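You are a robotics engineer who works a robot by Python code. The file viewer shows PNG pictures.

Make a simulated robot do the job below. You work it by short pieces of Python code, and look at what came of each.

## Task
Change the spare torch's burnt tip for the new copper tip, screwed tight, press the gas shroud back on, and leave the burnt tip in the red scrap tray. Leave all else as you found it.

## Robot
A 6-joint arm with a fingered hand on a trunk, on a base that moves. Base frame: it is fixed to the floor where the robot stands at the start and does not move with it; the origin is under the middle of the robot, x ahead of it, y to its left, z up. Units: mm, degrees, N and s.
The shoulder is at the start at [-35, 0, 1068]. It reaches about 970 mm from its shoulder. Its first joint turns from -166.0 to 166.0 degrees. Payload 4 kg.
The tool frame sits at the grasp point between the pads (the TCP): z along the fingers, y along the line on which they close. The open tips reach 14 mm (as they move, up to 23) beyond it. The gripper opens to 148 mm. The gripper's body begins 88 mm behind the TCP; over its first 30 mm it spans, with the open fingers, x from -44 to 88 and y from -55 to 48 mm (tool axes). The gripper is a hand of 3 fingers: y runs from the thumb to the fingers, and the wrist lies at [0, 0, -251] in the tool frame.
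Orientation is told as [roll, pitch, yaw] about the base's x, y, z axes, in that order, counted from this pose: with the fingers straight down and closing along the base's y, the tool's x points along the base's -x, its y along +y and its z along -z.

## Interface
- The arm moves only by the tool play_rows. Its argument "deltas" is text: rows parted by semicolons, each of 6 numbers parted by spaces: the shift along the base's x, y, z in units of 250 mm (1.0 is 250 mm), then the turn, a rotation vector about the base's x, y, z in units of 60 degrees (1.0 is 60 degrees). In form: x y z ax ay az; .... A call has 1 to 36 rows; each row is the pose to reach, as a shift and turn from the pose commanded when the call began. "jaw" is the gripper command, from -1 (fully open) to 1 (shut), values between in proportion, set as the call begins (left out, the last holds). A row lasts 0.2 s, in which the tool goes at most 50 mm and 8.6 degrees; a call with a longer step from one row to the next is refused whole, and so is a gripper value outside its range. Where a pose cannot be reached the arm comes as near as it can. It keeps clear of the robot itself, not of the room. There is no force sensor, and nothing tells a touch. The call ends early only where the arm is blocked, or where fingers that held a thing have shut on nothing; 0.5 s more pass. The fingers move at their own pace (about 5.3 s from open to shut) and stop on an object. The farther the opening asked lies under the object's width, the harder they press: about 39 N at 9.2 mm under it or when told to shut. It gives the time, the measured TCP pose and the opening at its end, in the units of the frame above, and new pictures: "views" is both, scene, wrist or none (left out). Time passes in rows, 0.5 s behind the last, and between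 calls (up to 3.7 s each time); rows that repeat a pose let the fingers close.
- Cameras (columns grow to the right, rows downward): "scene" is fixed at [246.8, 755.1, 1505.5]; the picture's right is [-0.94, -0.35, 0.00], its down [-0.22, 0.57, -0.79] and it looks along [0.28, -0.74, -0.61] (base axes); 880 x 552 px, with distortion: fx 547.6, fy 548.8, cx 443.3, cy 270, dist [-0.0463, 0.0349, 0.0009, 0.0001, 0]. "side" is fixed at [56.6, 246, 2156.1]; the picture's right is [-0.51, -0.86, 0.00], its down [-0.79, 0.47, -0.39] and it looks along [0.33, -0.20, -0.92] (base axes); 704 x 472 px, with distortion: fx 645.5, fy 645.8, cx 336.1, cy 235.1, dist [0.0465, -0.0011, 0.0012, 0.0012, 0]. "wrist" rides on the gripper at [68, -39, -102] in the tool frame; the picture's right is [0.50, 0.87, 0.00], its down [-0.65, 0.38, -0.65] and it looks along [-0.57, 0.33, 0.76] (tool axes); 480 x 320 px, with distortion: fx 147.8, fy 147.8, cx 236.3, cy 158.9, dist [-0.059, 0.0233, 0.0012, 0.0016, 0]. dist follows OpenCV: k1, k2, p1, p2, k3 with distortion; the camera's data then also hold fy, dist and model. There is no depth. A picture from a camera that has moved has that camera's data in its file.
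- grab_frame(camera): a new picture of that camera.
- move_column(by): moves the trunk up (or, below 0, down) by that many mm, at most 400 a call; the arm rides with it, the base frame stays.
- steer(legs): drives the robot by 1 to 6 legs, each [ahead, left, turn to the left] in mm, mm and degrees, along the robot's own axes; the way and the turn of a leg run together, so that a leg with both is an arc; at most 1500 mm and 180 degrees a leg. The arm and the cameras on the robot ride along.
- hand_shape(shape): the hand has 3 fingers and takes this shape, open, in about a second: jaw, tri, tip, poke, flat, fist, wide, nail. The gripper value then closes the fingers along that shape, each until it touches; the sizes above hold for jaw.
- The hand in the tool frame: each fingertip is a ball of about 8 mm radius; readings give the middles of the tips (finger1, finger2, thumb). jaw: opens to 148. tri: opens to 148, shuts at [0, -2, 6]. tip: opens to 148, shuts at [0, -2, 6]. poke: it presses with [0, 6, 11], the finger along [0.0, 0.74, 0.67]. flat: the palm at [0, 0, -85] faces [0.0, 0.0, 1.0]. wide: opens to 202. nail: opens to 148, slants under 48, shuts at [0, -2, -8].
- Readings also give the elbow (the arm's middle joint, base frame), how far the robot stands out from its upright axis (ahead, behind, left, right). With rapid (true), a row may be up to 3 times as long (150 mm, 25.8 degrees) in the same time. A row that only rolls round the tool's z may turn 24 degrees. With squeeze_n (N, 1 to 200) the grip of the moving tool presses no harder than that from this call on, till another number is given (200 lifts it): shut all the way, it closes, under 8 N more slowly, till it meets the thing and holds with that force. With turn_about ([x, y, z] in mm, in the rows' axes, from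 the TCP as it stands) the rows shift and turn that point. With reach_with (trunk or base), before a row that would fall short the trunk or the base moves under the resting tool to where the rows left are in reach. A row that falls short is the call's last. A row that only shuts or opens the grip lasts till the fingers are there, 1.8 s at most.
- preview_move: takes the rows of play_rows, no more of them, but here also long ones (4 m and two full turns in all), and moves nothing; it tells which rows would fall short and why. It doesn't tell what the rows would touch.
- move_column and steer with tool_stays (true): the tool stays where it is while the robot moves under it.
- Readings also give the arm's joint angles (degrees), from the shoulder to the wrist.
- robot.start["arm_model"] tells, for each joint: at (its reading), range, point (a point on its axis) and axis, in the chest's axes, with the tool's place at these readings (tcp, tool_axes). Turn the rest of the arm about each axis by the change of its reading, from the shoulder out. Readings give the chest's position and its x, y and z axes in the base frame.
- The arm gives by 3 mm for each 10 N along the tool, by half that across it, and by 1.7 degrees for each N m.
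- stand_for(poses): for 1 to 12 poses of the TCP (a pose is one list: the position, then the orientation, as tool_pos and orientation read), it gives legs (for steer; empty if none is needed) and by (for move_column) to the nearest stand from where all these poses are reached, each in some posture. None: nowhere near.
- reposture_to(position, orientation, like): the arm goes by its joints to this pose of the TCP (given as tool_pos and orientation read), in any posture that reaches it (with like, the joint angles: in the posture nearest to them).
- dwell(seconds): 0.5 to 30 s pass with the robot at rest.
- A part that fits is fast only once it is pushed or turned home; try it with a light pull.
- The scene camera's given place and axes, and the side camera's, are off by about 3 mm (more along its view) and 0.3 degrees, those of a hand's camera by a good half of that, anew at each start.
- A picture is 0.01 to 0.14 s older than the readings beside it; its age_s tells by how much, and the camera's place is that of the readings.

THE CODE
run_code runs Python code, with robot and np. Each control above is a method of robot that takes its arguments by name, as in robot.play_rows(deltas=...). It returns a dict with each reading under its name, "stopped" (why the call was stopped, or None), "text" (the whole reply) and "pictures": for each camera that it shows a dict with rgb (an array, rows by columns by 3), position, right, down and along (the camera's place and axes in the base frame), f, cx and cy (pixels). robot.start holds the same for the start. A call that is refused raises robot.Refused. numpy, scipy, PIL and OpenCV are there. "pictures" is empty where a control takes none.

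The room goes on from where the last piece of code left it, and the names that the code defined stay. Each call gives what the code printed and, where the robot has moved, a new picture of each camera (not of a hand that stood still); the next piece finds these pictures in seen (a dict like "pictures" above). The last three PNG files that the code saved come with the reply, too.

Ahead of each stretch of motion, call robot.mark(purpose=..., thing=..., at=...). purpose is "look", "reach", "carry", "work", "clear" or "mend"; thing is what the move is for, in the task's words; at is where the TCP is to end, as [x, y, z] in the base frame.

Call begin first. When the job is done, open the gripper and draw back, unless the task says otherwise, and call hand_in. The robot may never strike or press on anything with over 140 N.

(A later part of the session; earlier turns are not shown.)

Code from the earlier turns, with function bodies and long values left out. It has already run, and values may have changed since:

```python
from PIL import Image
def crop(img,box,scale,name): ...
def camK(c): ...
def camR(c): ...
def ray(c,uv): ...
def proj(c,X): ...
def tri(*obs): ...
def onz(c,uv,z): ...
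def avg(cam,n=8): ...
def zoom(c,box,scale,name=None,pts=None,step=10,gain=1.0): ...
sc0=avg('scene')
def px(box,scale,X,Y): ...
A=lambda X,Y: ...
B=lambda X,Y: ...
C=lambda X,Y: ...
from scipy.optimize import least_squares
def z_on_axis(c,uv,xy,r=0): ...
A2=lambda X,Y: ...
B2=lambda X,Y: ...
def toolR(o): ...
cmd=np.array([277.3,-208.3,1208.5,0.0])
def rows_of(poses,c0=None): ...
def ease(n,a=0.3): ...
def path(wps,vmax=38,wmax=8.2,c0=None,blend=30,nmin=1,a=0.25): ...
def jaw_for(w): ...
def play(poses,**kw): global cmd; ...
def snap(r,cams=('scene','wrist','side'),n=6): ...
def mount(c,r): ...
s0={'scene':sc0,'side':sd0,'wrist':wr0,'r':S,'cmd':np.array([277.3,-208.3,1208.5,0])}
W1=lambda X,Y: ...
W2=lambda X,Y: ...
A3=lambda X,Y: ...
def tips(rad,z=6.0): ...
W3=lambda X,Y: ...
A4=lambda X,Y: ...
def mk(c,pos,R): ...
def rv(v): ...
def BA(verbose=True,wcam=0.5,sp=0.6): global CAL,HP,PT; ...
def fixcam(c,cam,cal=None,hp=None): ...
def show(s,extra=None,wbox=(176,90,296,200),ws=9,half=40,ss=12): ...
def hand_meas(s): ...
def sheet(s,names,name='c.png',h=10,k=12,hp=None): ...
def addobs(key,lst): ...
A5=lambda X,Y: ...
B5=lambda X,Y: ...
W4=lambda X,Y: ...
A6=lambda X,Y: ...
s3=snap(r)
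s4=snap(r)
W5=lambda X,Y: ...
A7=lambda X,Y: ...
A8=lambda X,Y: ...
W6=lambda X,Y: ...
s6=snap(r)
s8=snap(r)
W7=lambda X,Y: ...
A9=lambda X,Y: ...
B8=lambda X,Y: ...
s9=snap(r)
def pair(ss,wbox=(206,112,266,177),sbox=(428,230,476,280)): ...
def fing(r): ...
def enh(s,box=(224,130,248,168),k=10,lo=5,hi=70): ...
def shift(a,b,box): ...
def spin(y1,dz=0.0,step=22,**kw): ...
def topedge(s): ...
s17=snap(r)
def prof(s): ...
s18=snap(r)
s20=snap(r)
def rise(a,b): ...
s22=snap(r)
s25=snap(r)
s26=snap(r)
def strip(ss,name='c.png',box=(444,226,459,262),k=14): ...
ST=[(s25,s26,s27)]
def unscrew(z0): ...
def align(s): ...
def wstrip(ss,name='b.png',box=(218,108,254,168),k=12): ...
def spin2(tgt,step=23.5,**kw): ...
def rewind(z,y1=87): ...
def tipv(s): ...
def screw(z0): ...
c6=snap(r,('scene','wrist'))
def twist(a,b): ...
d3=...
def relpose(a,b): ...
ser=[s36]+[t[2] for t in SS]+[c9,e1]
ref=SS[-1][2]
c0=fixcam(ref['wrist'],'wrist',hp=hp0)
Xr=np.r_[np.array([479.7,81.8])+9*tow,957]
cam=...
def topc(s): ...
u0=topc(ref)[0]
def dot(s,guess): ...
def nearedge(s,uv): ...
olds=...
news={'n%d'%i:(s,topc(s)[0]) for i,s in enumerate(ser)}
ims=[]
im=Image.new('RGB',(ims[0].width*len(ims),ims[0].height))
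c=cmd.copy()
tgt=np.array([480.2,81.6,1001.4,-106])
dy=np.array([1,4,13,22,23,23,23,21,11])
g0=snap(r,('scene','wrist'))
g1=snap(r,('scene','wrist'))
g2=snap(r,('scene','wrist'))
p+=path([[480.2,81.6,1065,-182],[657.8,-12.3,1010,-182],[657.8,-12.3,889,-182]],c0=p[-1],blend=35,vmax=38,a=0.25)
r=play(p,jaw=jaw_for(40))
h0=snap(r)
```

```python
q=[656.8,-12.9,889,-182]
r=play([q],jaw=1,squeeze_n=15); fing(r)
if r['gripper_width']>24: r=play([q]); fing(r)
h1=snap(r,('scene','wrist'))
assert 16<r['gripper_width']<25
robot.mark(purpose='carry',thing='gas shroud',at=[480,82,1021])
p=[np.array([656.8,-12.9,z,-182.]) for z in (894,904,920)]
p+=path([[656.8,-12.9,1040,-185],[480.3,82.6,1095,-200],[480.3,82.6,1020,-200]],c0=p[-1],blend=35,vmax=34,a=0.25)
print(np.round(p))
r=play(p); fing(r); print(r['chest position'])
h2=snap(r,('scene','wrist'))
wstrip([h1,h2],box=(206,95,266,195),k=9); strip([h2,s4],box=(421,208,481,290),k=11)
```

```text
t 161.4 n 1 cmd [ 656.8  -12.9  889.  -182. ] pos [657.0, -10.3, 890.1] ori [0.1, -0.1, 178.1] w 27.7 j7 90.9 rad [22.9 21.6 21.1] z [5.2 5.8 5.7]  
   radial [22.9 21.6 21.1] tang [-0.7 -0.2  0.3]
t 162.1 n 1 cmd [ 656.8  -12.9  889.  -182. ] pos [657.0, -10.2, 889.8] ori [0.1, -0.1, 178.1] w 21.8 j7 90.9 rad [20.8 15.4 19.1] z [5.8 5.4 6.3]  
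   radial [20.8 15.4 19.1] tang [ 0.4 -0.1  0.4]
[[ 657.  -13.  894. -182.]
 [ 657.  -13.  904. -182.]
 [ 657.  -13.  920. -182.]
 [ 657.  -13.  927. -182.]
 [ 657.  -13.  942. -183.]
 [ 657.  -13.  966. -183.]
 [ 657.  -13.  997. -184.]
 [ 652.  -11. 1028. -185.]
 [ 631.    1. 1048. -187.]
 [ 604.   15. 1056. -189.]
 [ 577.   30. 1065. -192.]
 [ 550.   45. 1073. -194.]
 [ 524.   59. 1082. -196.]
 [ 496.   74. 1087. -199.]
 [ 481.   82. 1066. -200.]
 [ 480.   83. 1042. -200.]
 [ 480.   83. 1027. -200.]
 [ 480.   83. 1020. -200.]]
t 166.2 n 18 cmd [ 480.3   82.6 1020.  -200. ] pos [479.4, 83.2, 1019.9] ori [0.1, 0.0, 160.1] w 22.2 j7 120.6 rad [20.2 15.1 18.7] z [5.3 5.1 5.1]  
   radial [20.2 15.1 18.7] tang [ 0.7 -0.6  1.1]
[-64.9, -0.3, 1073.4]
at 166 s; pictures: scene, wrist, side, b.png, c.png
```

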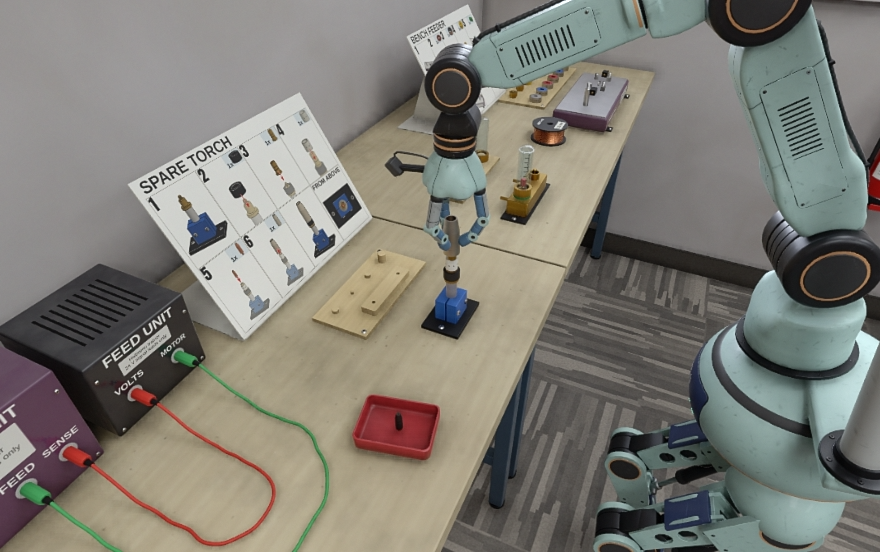

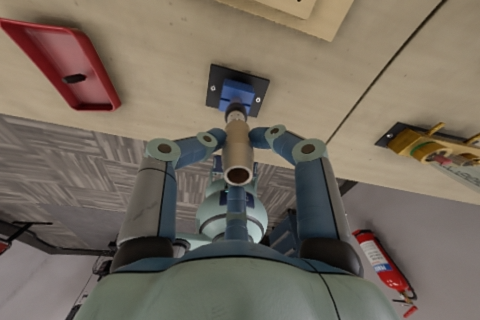

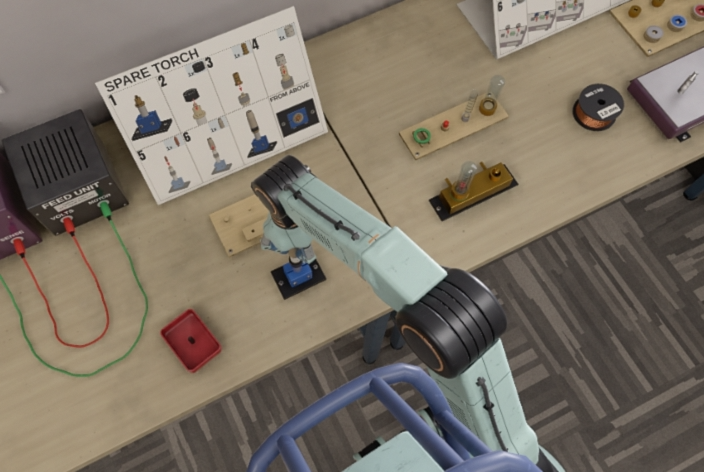

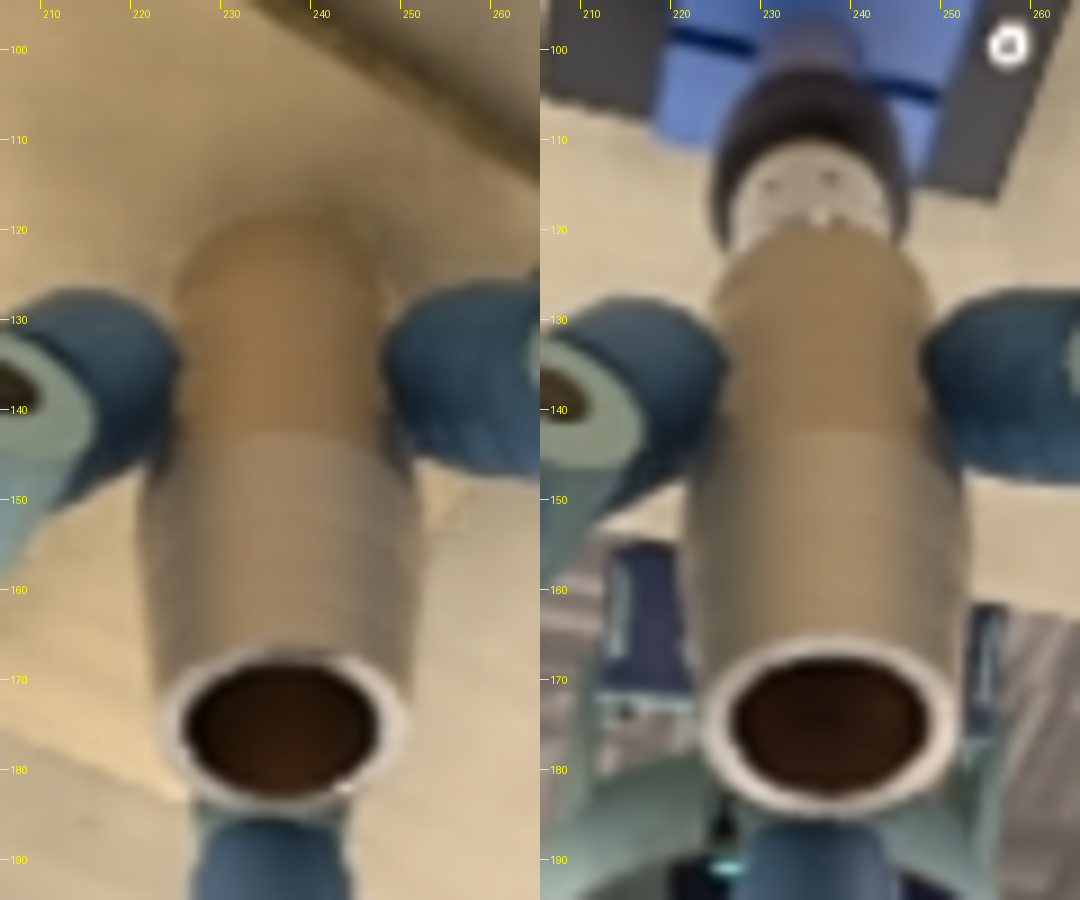

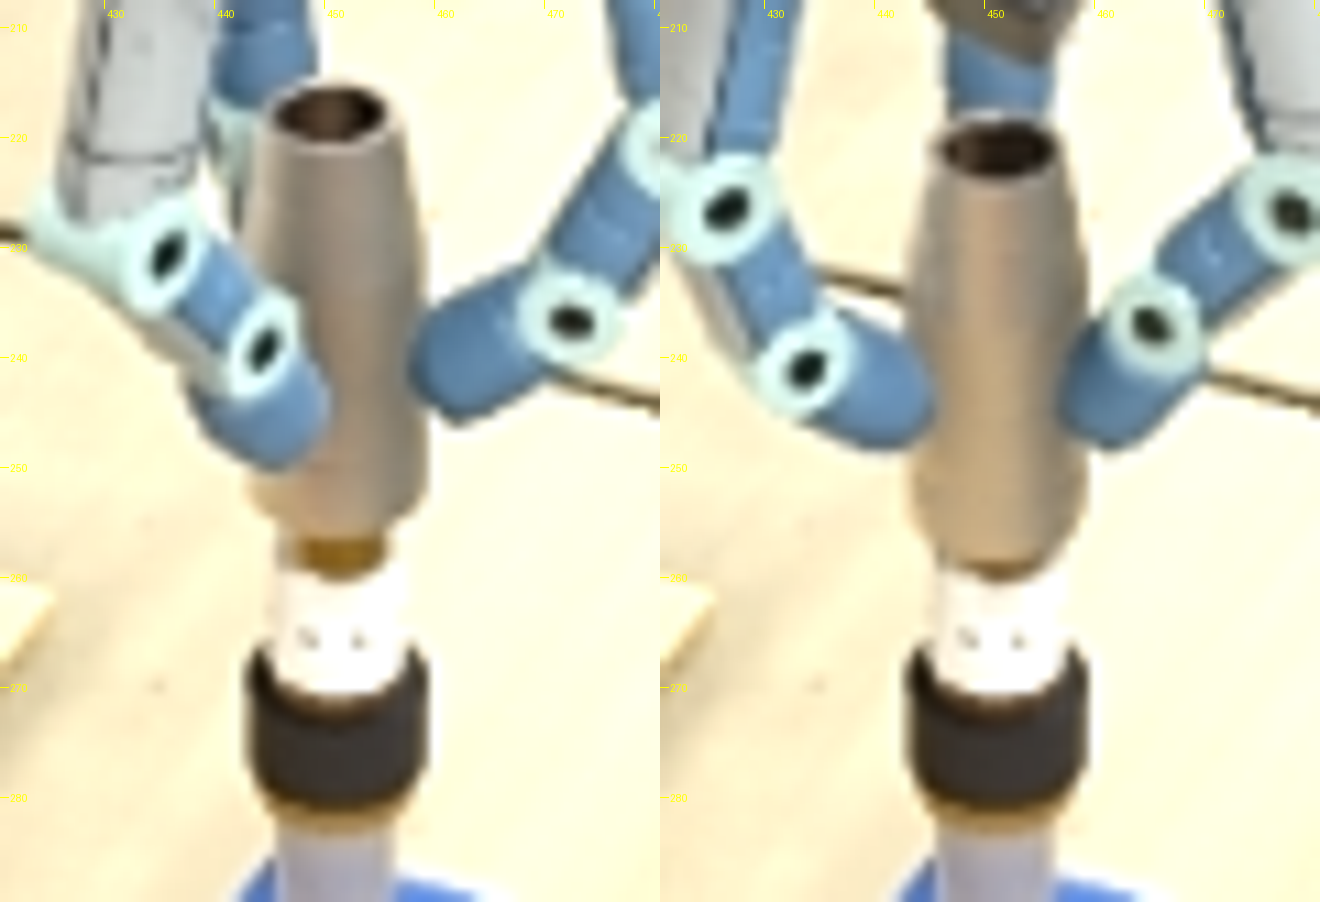

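```python
robot.mark(purpose='carry',thing='gas shroud',at=[479.6,83.7,988])
r=play([[479.6,83.7,z,-200] for z in (1017,1012,1006,1000,995,991,988)]); fing(r); print(r['chest position'])
h3=snap(r,('scene','wrist'))
def mouth(s):
    a=s['scene']['rgb'][210:245,446:458].mean(2); w=np.clip(55-a,0,20); yy,xx=np.mgrid[210:245,446:458]
    from scipy.ndimage import label
    lb,n=label(w>0); k=max(range(1,n+1),key=lambda i:w[lb==i].sum()); w=w*(lb==k)
    return (np.array([(w*xx).sum(),(w*yy).sum()])/w.sum()).round(2)
print(mouth(s0),mouth(s3),mouth(h2),mouth(h3))
wstrip([h2,h3],box=(206,95,266,195),k=9); strip([h3,s3],box=(421,218,481,295),k=11)
```

```text
t 167.9 n 7 cmd [ 479.6   83.7  988.  -200. ] pos [477.5, 84.8, 988.0] ori [0.1, 0.1, 160.1] w 22.6 j7 121.0 rad [20.2 16.  18.7] z [5.3 4.8 5.1]  
   radial [20.2 16.  18.7] tang [0.7 0.  1.1]
[-64.9, -0.3, 1073.4]
[451.92 236.57] [451.9  236.77] [450.7  217.93] [451.03 235.64]
at 168 s; pictures: scene, wrist, side, b.png, c.png
```

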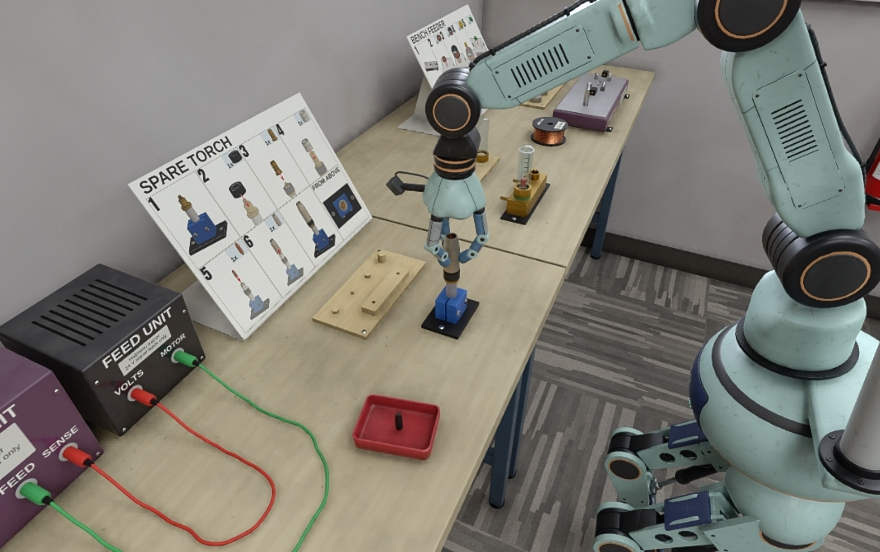

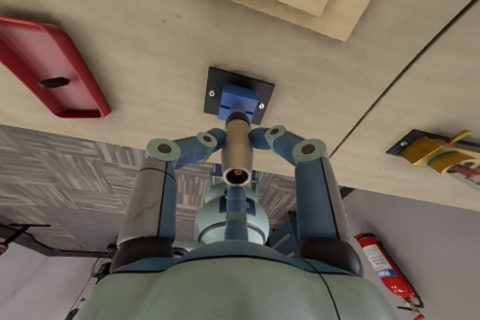

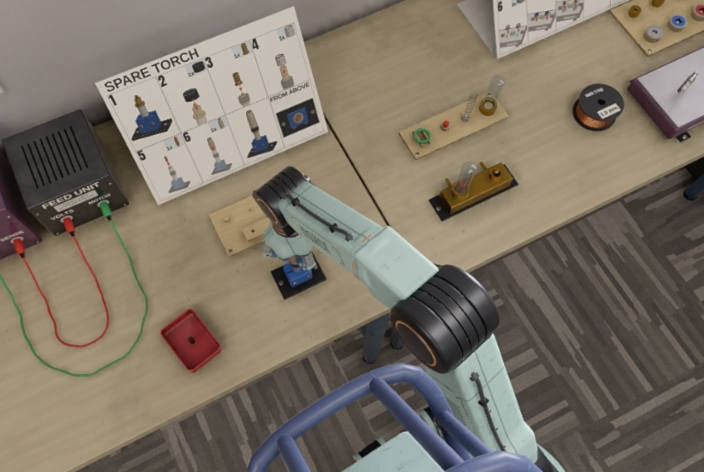

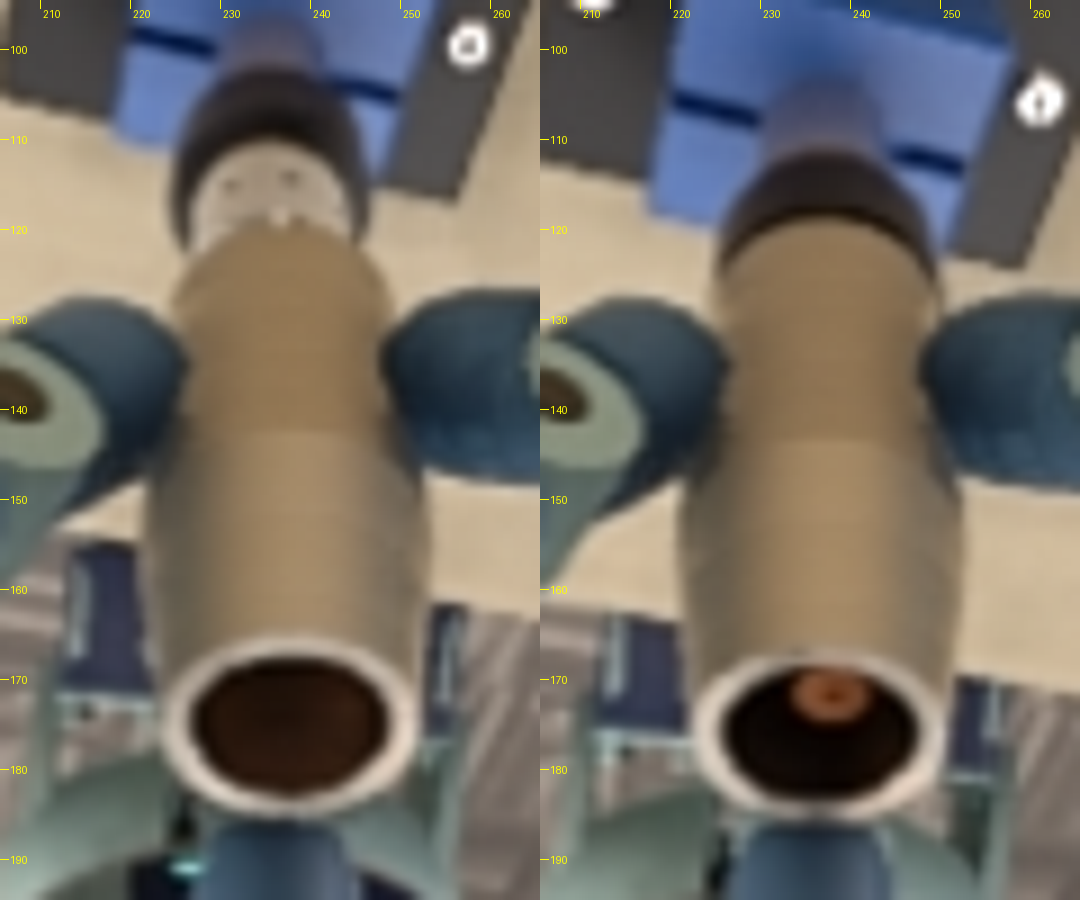

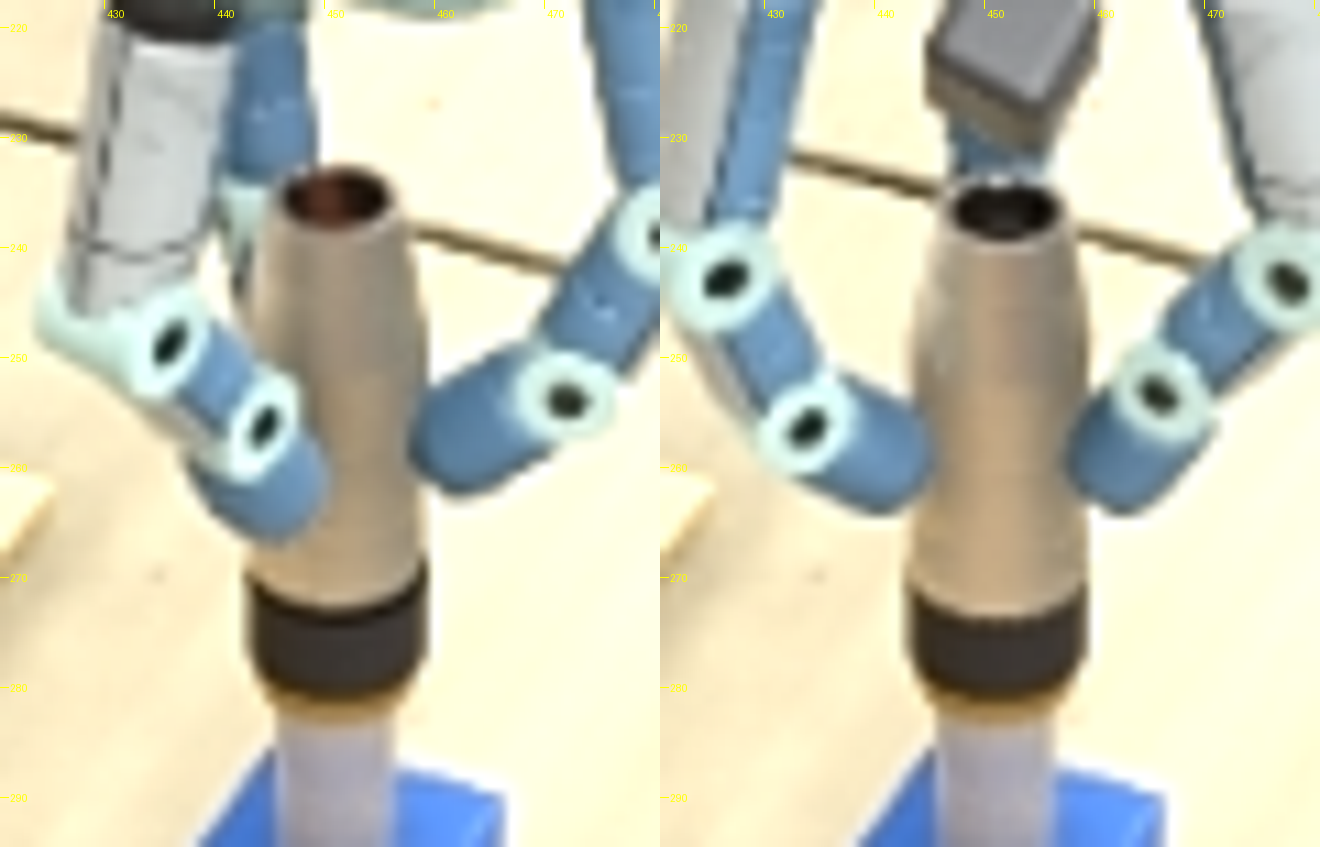

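```python
robot.mark(purpose='work',thing='gas shroud',at=[479.2,83.3,985])
r=play([[479.2,83.3,z,-200] for z in (987,985,982.5,980,977.5)],squeeze_n=35); fing(r); print(r['chest position'])
h4=snap(r,('scene','wrist'))
def seam(s): return (s['scene']['rgb'][269:283,449:454].mean((1,2))).round(0)
print(mouth(h4)); print(seam(s0)); print(seam(s3)); print(seam(h3)); print(seam(h4)); print(relpose(h3,h4))
wstrip([h3,h4],box=(206,95,266,195),k=9); strip([h4,s3],box=(421,218,481,295),k=11)
```

```text
t 169.1 n 5 cmd [ 479.2   83.3  977.5 -200. ] pos [476.5, 84.8, 985.6] ori [0.0, 0.3, 160.1] w 23.3 j7 121.1 rad [20.3 15.  16.1] z [4.6 4.2 4.3]  
   radial [20.2 15.  16.1] tang [ 2.  -0.4  0.5]
[-64.9, 0.0, 1073.2]
[451.85 236.42]
[107. 108. 108. 110. 115.  49.  32.  35.  35.  35.  35.  32.  40.  74.]
[104. 105. 106. 108. 113.  49.  31.  34.  34.  34.  34.  30.  38.  73.]
[ 99. 100. 104. 101.  43.  19.  34.  34.  34.  34.  33.  30.  39.  73.]
[ 94.  99. 100. 104. 110.  48.  30.  33.  33.  34.  33.  30.  38.  73.]
(array([-0.73,  0.15, -4.45, -0.04, -0.22, -0.  ]), 230, 121, 0.09)
at 170 s; pictures: scene, wrist, side, b.png, c.png
```

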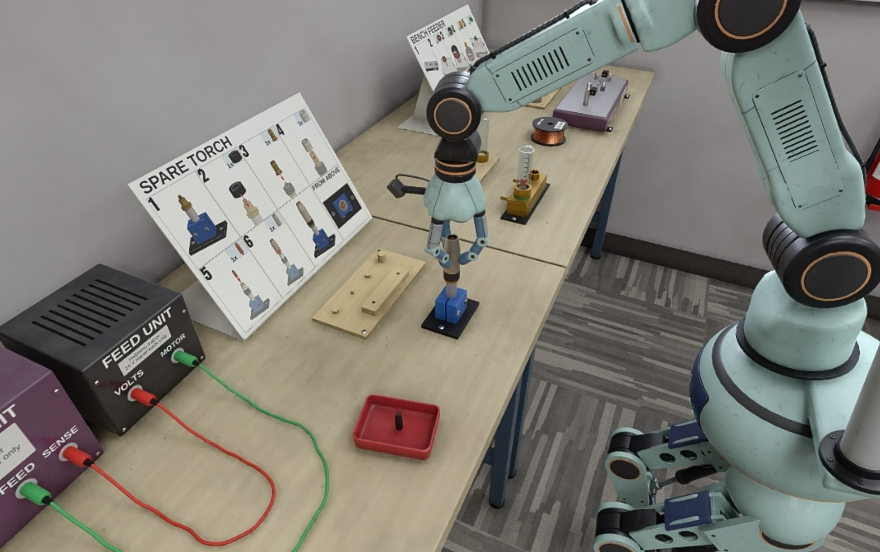

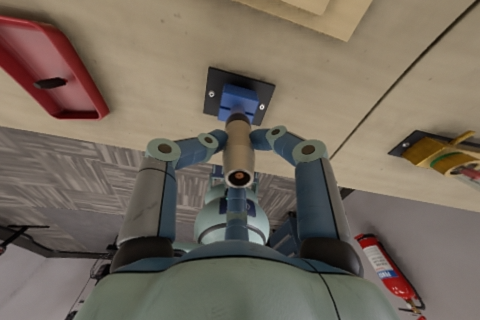

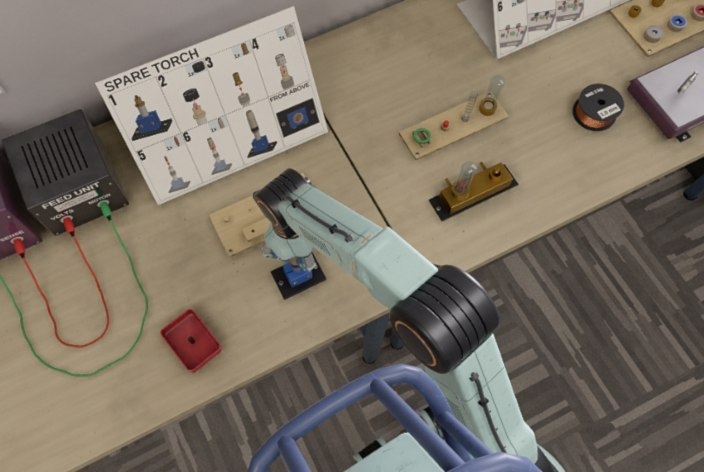

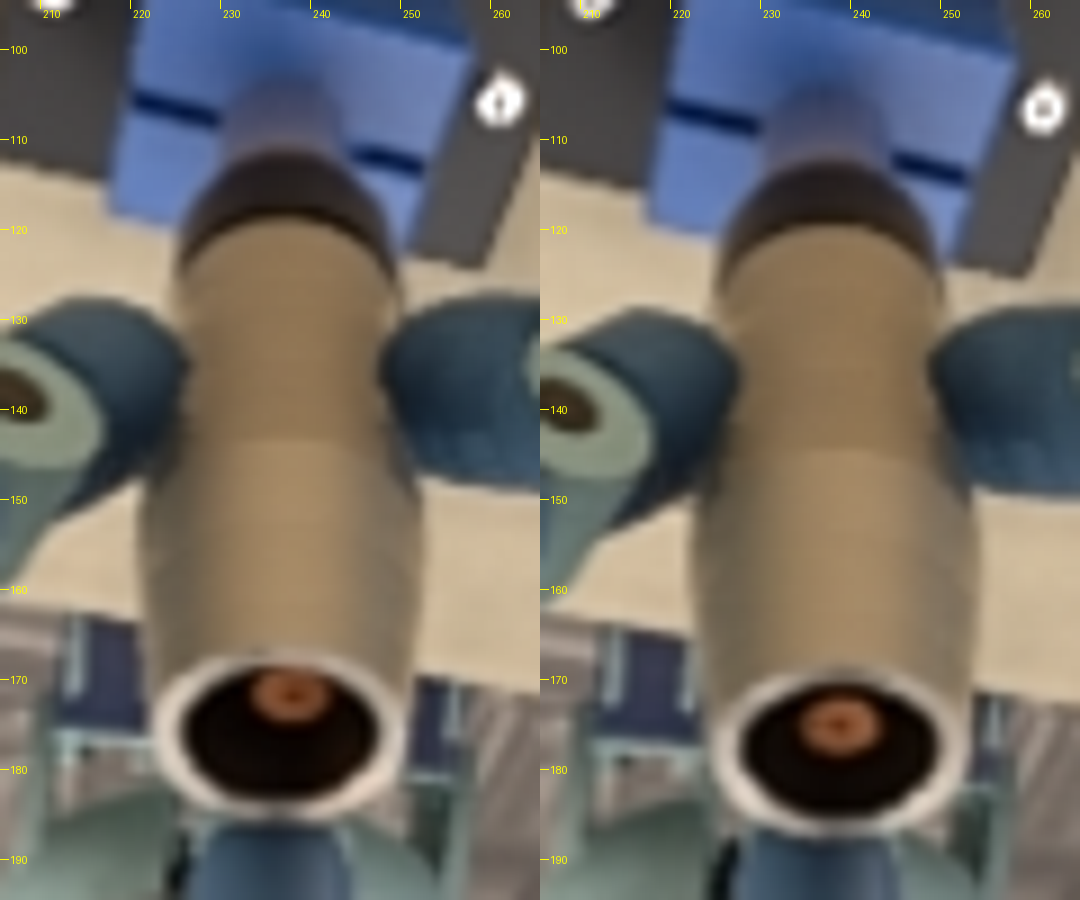

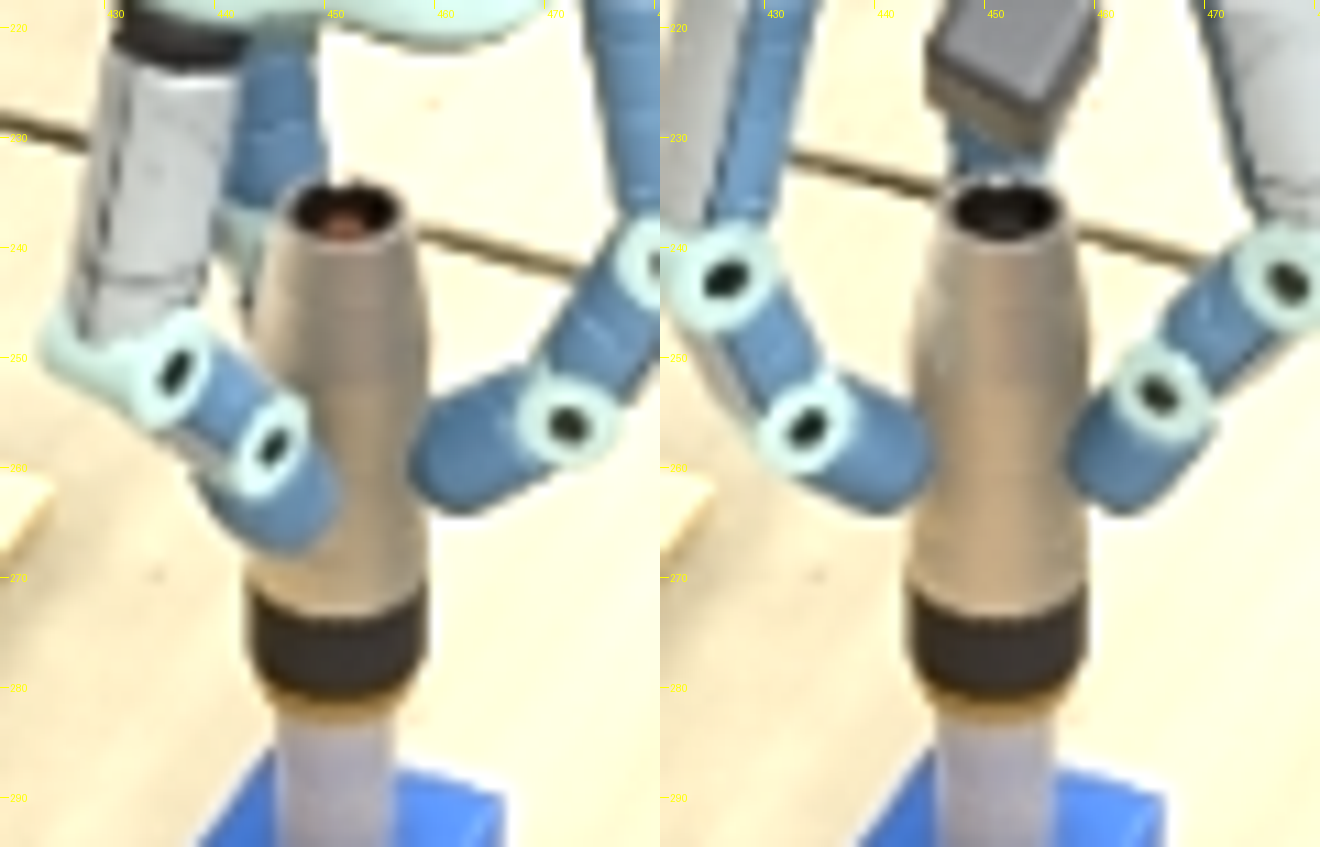

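```python
robot.mark(purpose='work',thing='gas shroud',at=[479.2,83.3,987])
r=play([[479.2,83.3,z,-200] for z in (981,984.5,987,988.2)],squeeze_n=15); fing(r); print(r['chest position'])
h5=snap(r,('scene','wrist'))
print(mouth(h5)); print(seam(h4)); print(seam(h5)); print(relpose(h3,h5))
wstrip([h4,h5],box=(206,95,266,195),k=9); strip([h4,h5],box=(421,218,481,295),k=11)
```

```text
t 171.1 n 4 cmd [ 479.2   83.3  988.2 -200. ] pos [478.0, 84.6, 986.4] ori [0.3, 0.0, 160.2] w 22.0 j7 121.0 rad [20.5 16.4 18.2] z [5.  6.1 4.4]  
   radial [20.5 16.4 18.2] tang [ 0.9 -0.4 -0.3]
[-64.5, -0.0, 1072.7]
[451.84 236.42]
[ 94.  99. 100. 104. 110.  48.  30.  33.  33.  34.  33.  30.  38.  73.]
[ 94.  96.  99. 104. 109.  48.  30.  33.  34.  34.  34.  30.  39.  72.]
(array([-0.39, -0.54, -2.16, -0.02,  0.21, -0.03]), 231, 121, 0.09)
at 171 s; pictures: scene, wrist, side, b.png, c.png
```

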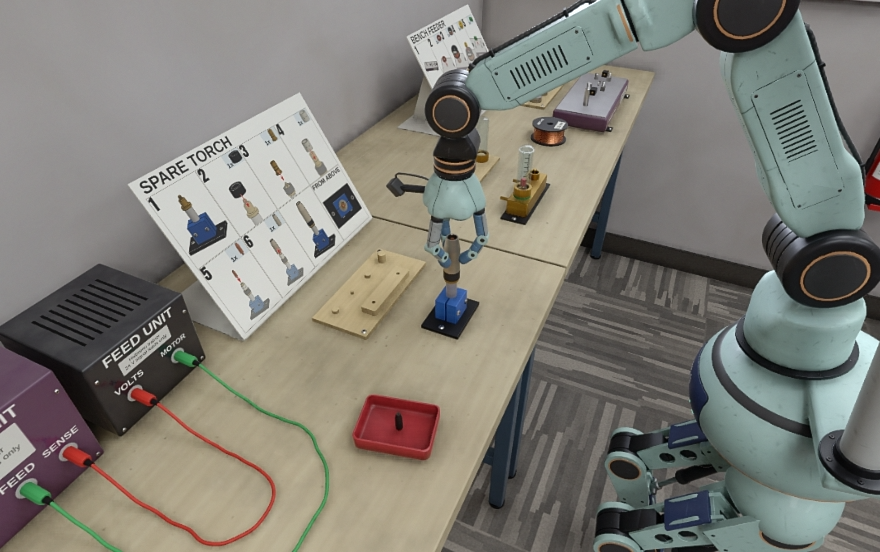

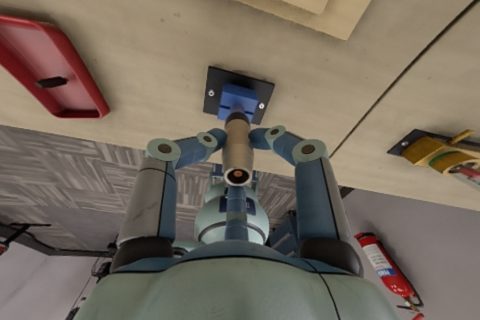

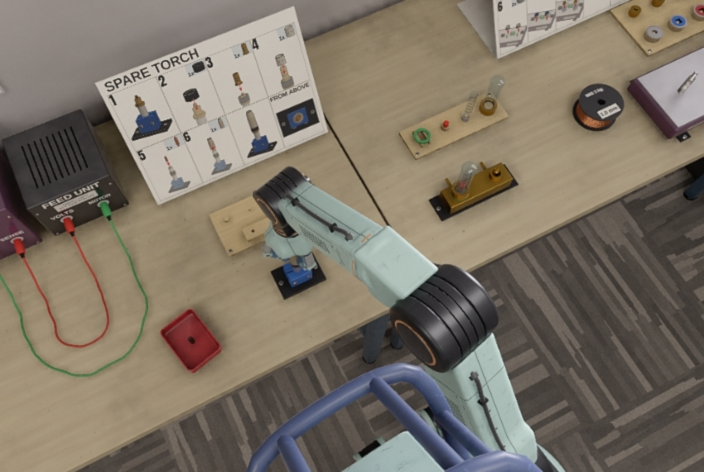

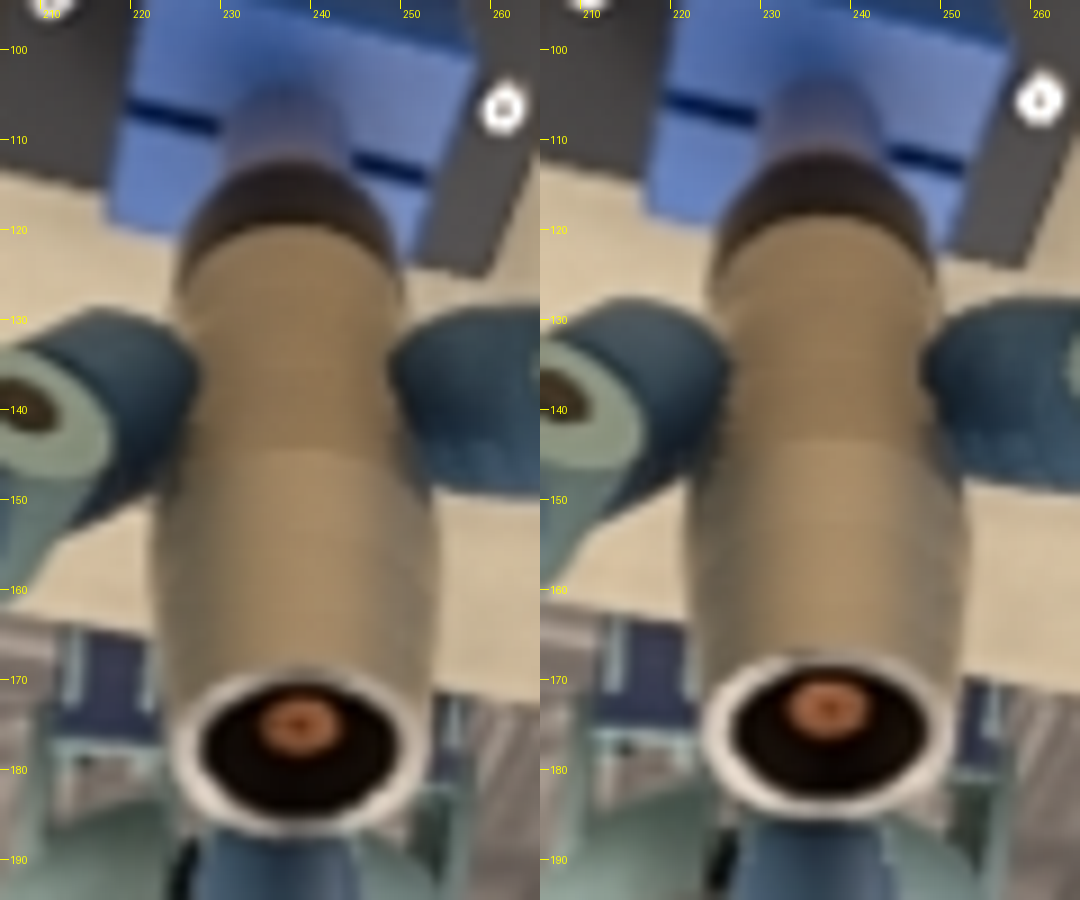

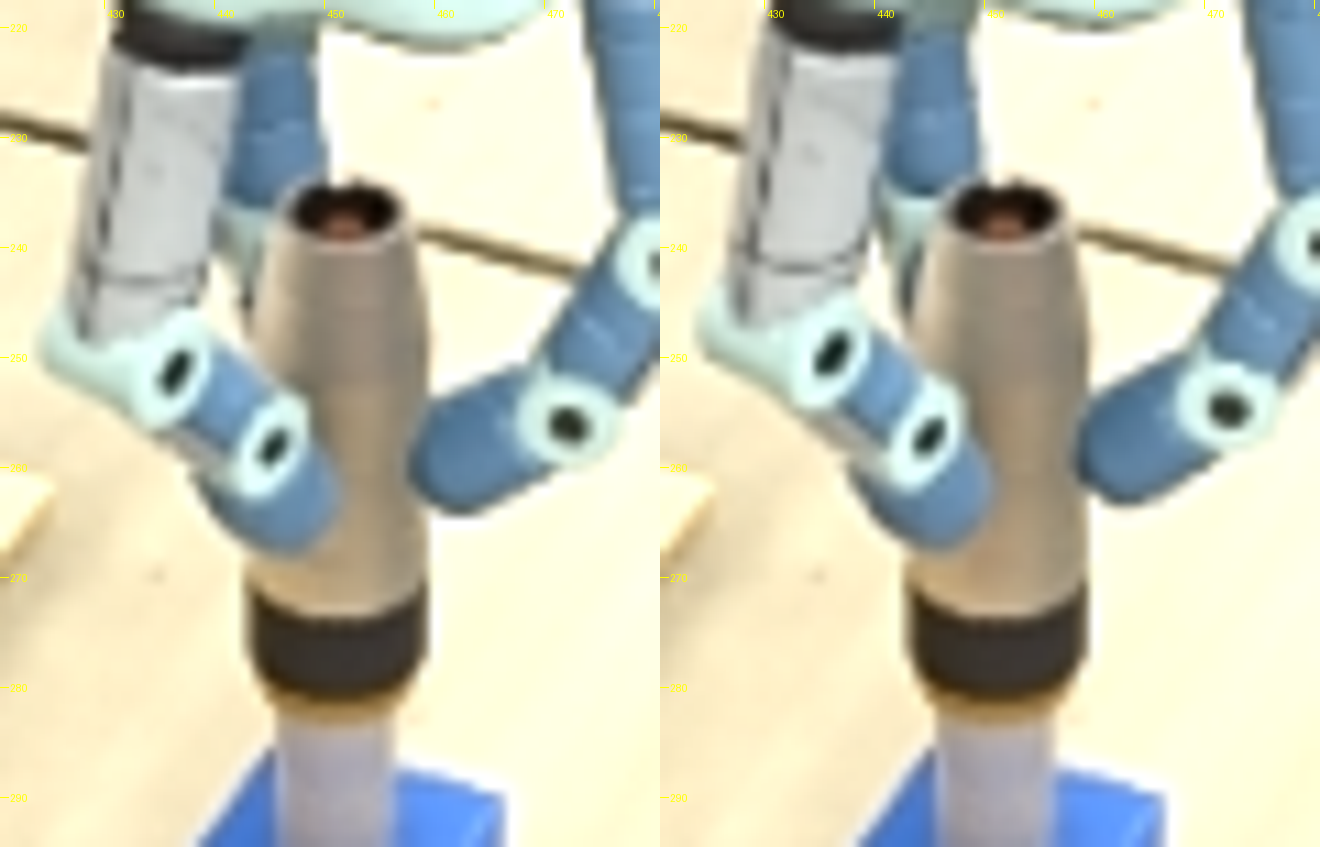

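```python
robot.mark(purpose='clear',thing='gas shroud',at=[400,20,1160])
r=play([cmd.copy()],jaw=jaw_for(36))
h6=snap(r,('scene','wrist')); x=relpose(h5,h6); print('hand moved on release',x, seam(h6), mouth(h6))
if x[0][2]>0.5:
    r=play(path([[479.2,83.3,1095,-200],[400,20,1160,-190]],blend=40,vmax=22,a=0.25),jaw=-1)
    h7=snap(r)
    print(seam(s0)); print(seam(h7)); print(mouth(s0),mouth(h7))
    strip([s0,h7],box=(415,222,487,345),k=8)
    zoom(h7['scene'],(340,380,450,470),7,'b.png')
    d=np.abs(h7['scene']['rgb']*np.median(sc0['rgb']+1)/np.median(h7['scene']['rgb']+1)-sc0['rgb']).max(2)
    Image.fromarray(np.clip(d*4,0,255).astype(np.uint8)).save('a.png')
```

```text
t 172.0 n 1 cmd [ 479.2   83.3  988.2 -200. ] pos [479.0, 83.5, 990.8] ori [0.3, 0.0, 160.2] w 37.8 j7 121.0 rad [27.1 26.  26.3] z [5.9 4.9 5.7]  
hand moved on release (array([ 1.22,  0.53,  4.51, -0.01,  0.01, -0.01]), 232, 119, 0.1) [102. 103. 105. 107. 113.  49.  31.  33.  34.  34.  33.  30.  38.  73.] [451.84 236.41]
t 175.0 n 13 cmd [ 400.   20. 1160. -190.] pos [398.7, 20.8, 1161.5] ori [-0.2, 0.0, 170.1] w 147.5 j7 103.1 rad [81.9 81.6 82.4] z [6.2 5.6 6.4]  
[107. 108. 108. 110. 115.  49.  32.  35.  35.  35.  35.  32.  40.  74.]
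[109. 109. 110. 112. 117.  49.  32.  35.  35.  35.  34.  31.  39.  74.]
[451.92 236.57] [451.99 236.39]
at 175 s; pictures: scene, wrist, side, c.png, b.png, a.png
```

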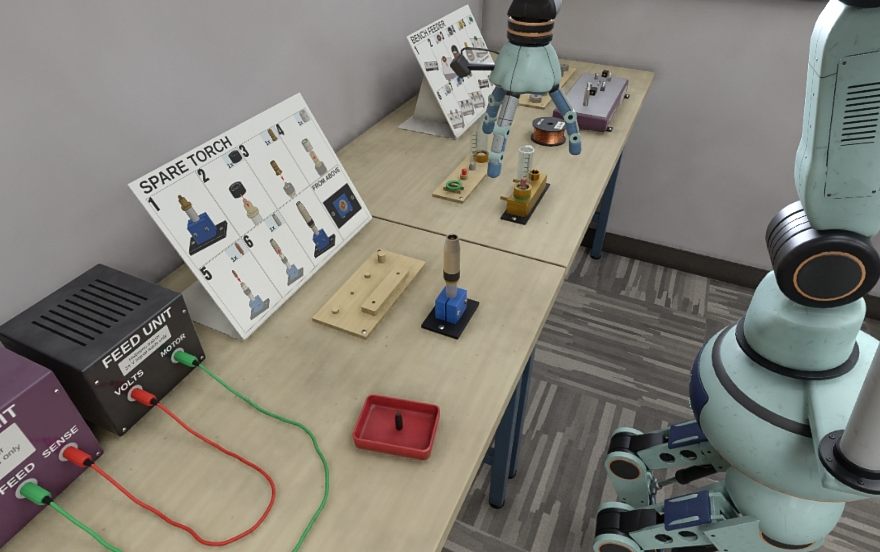

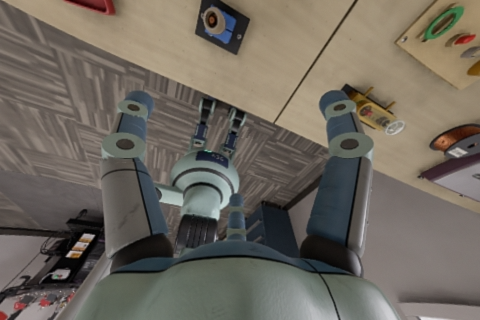

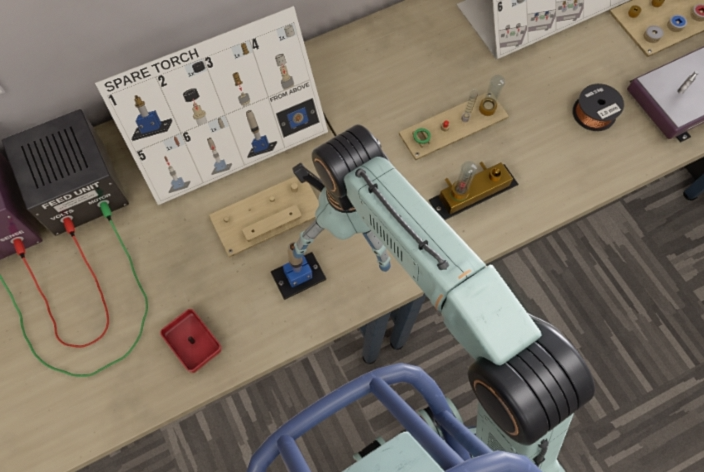

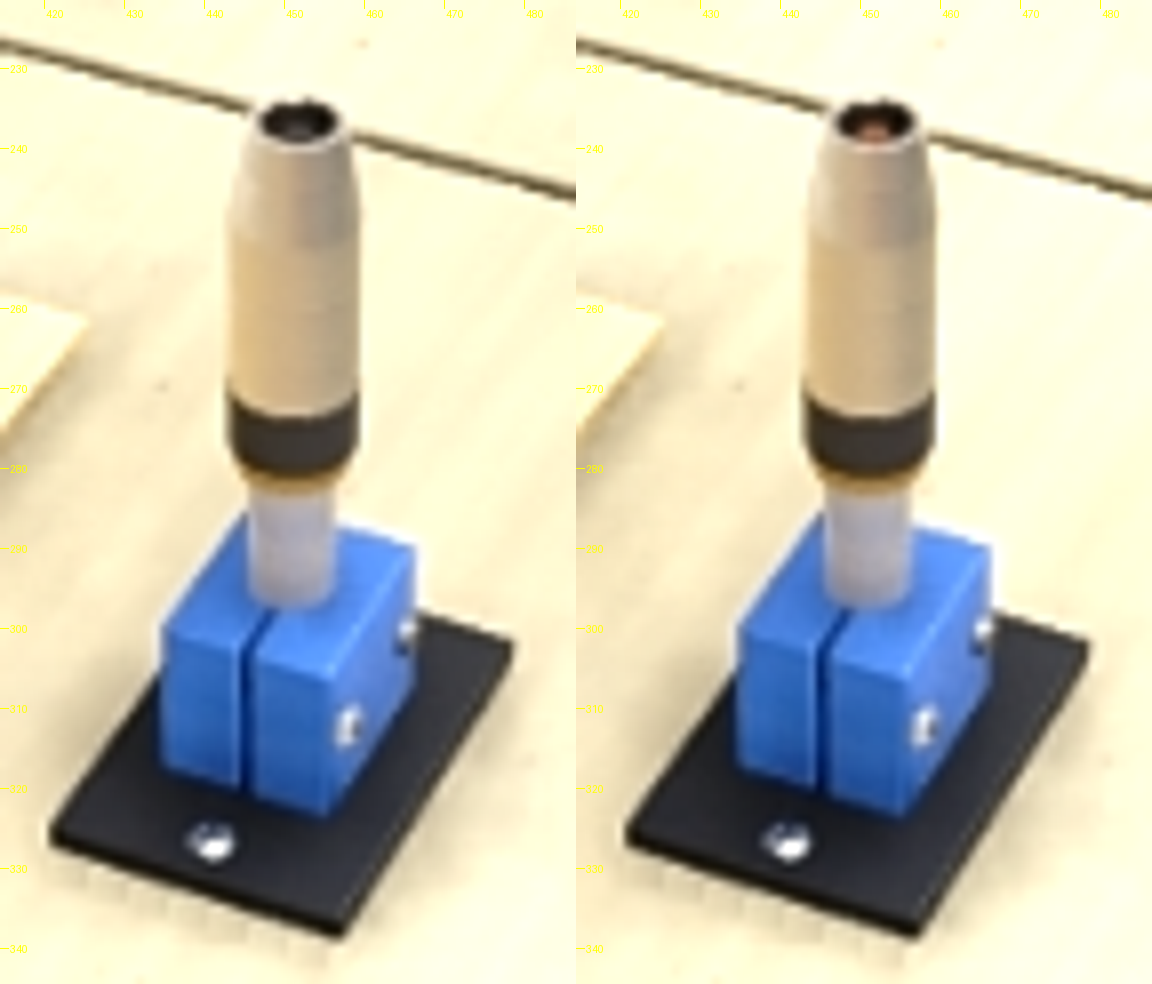

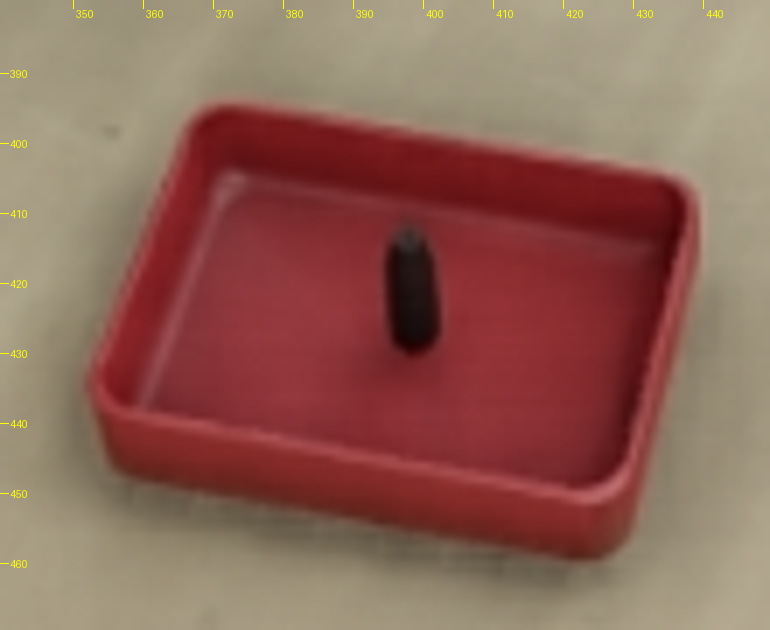

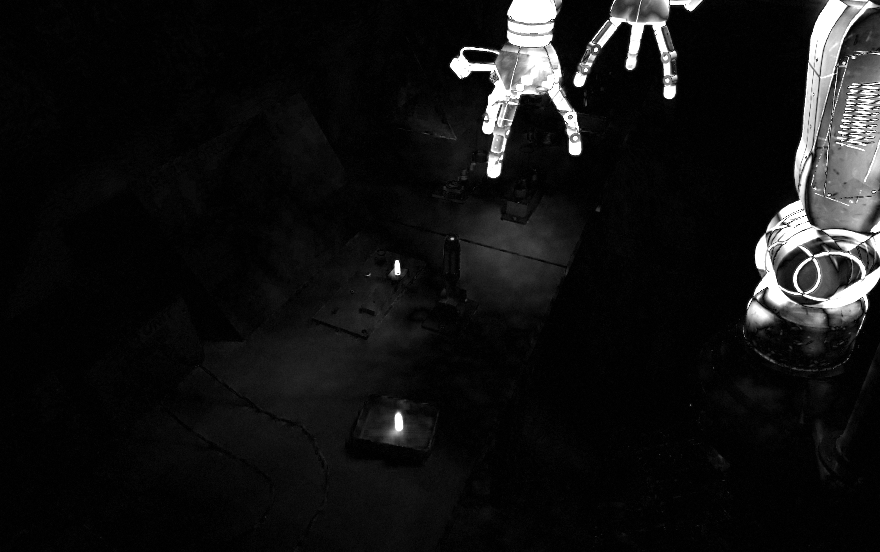

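Request:
hand_in()

```text
Handed in.
```

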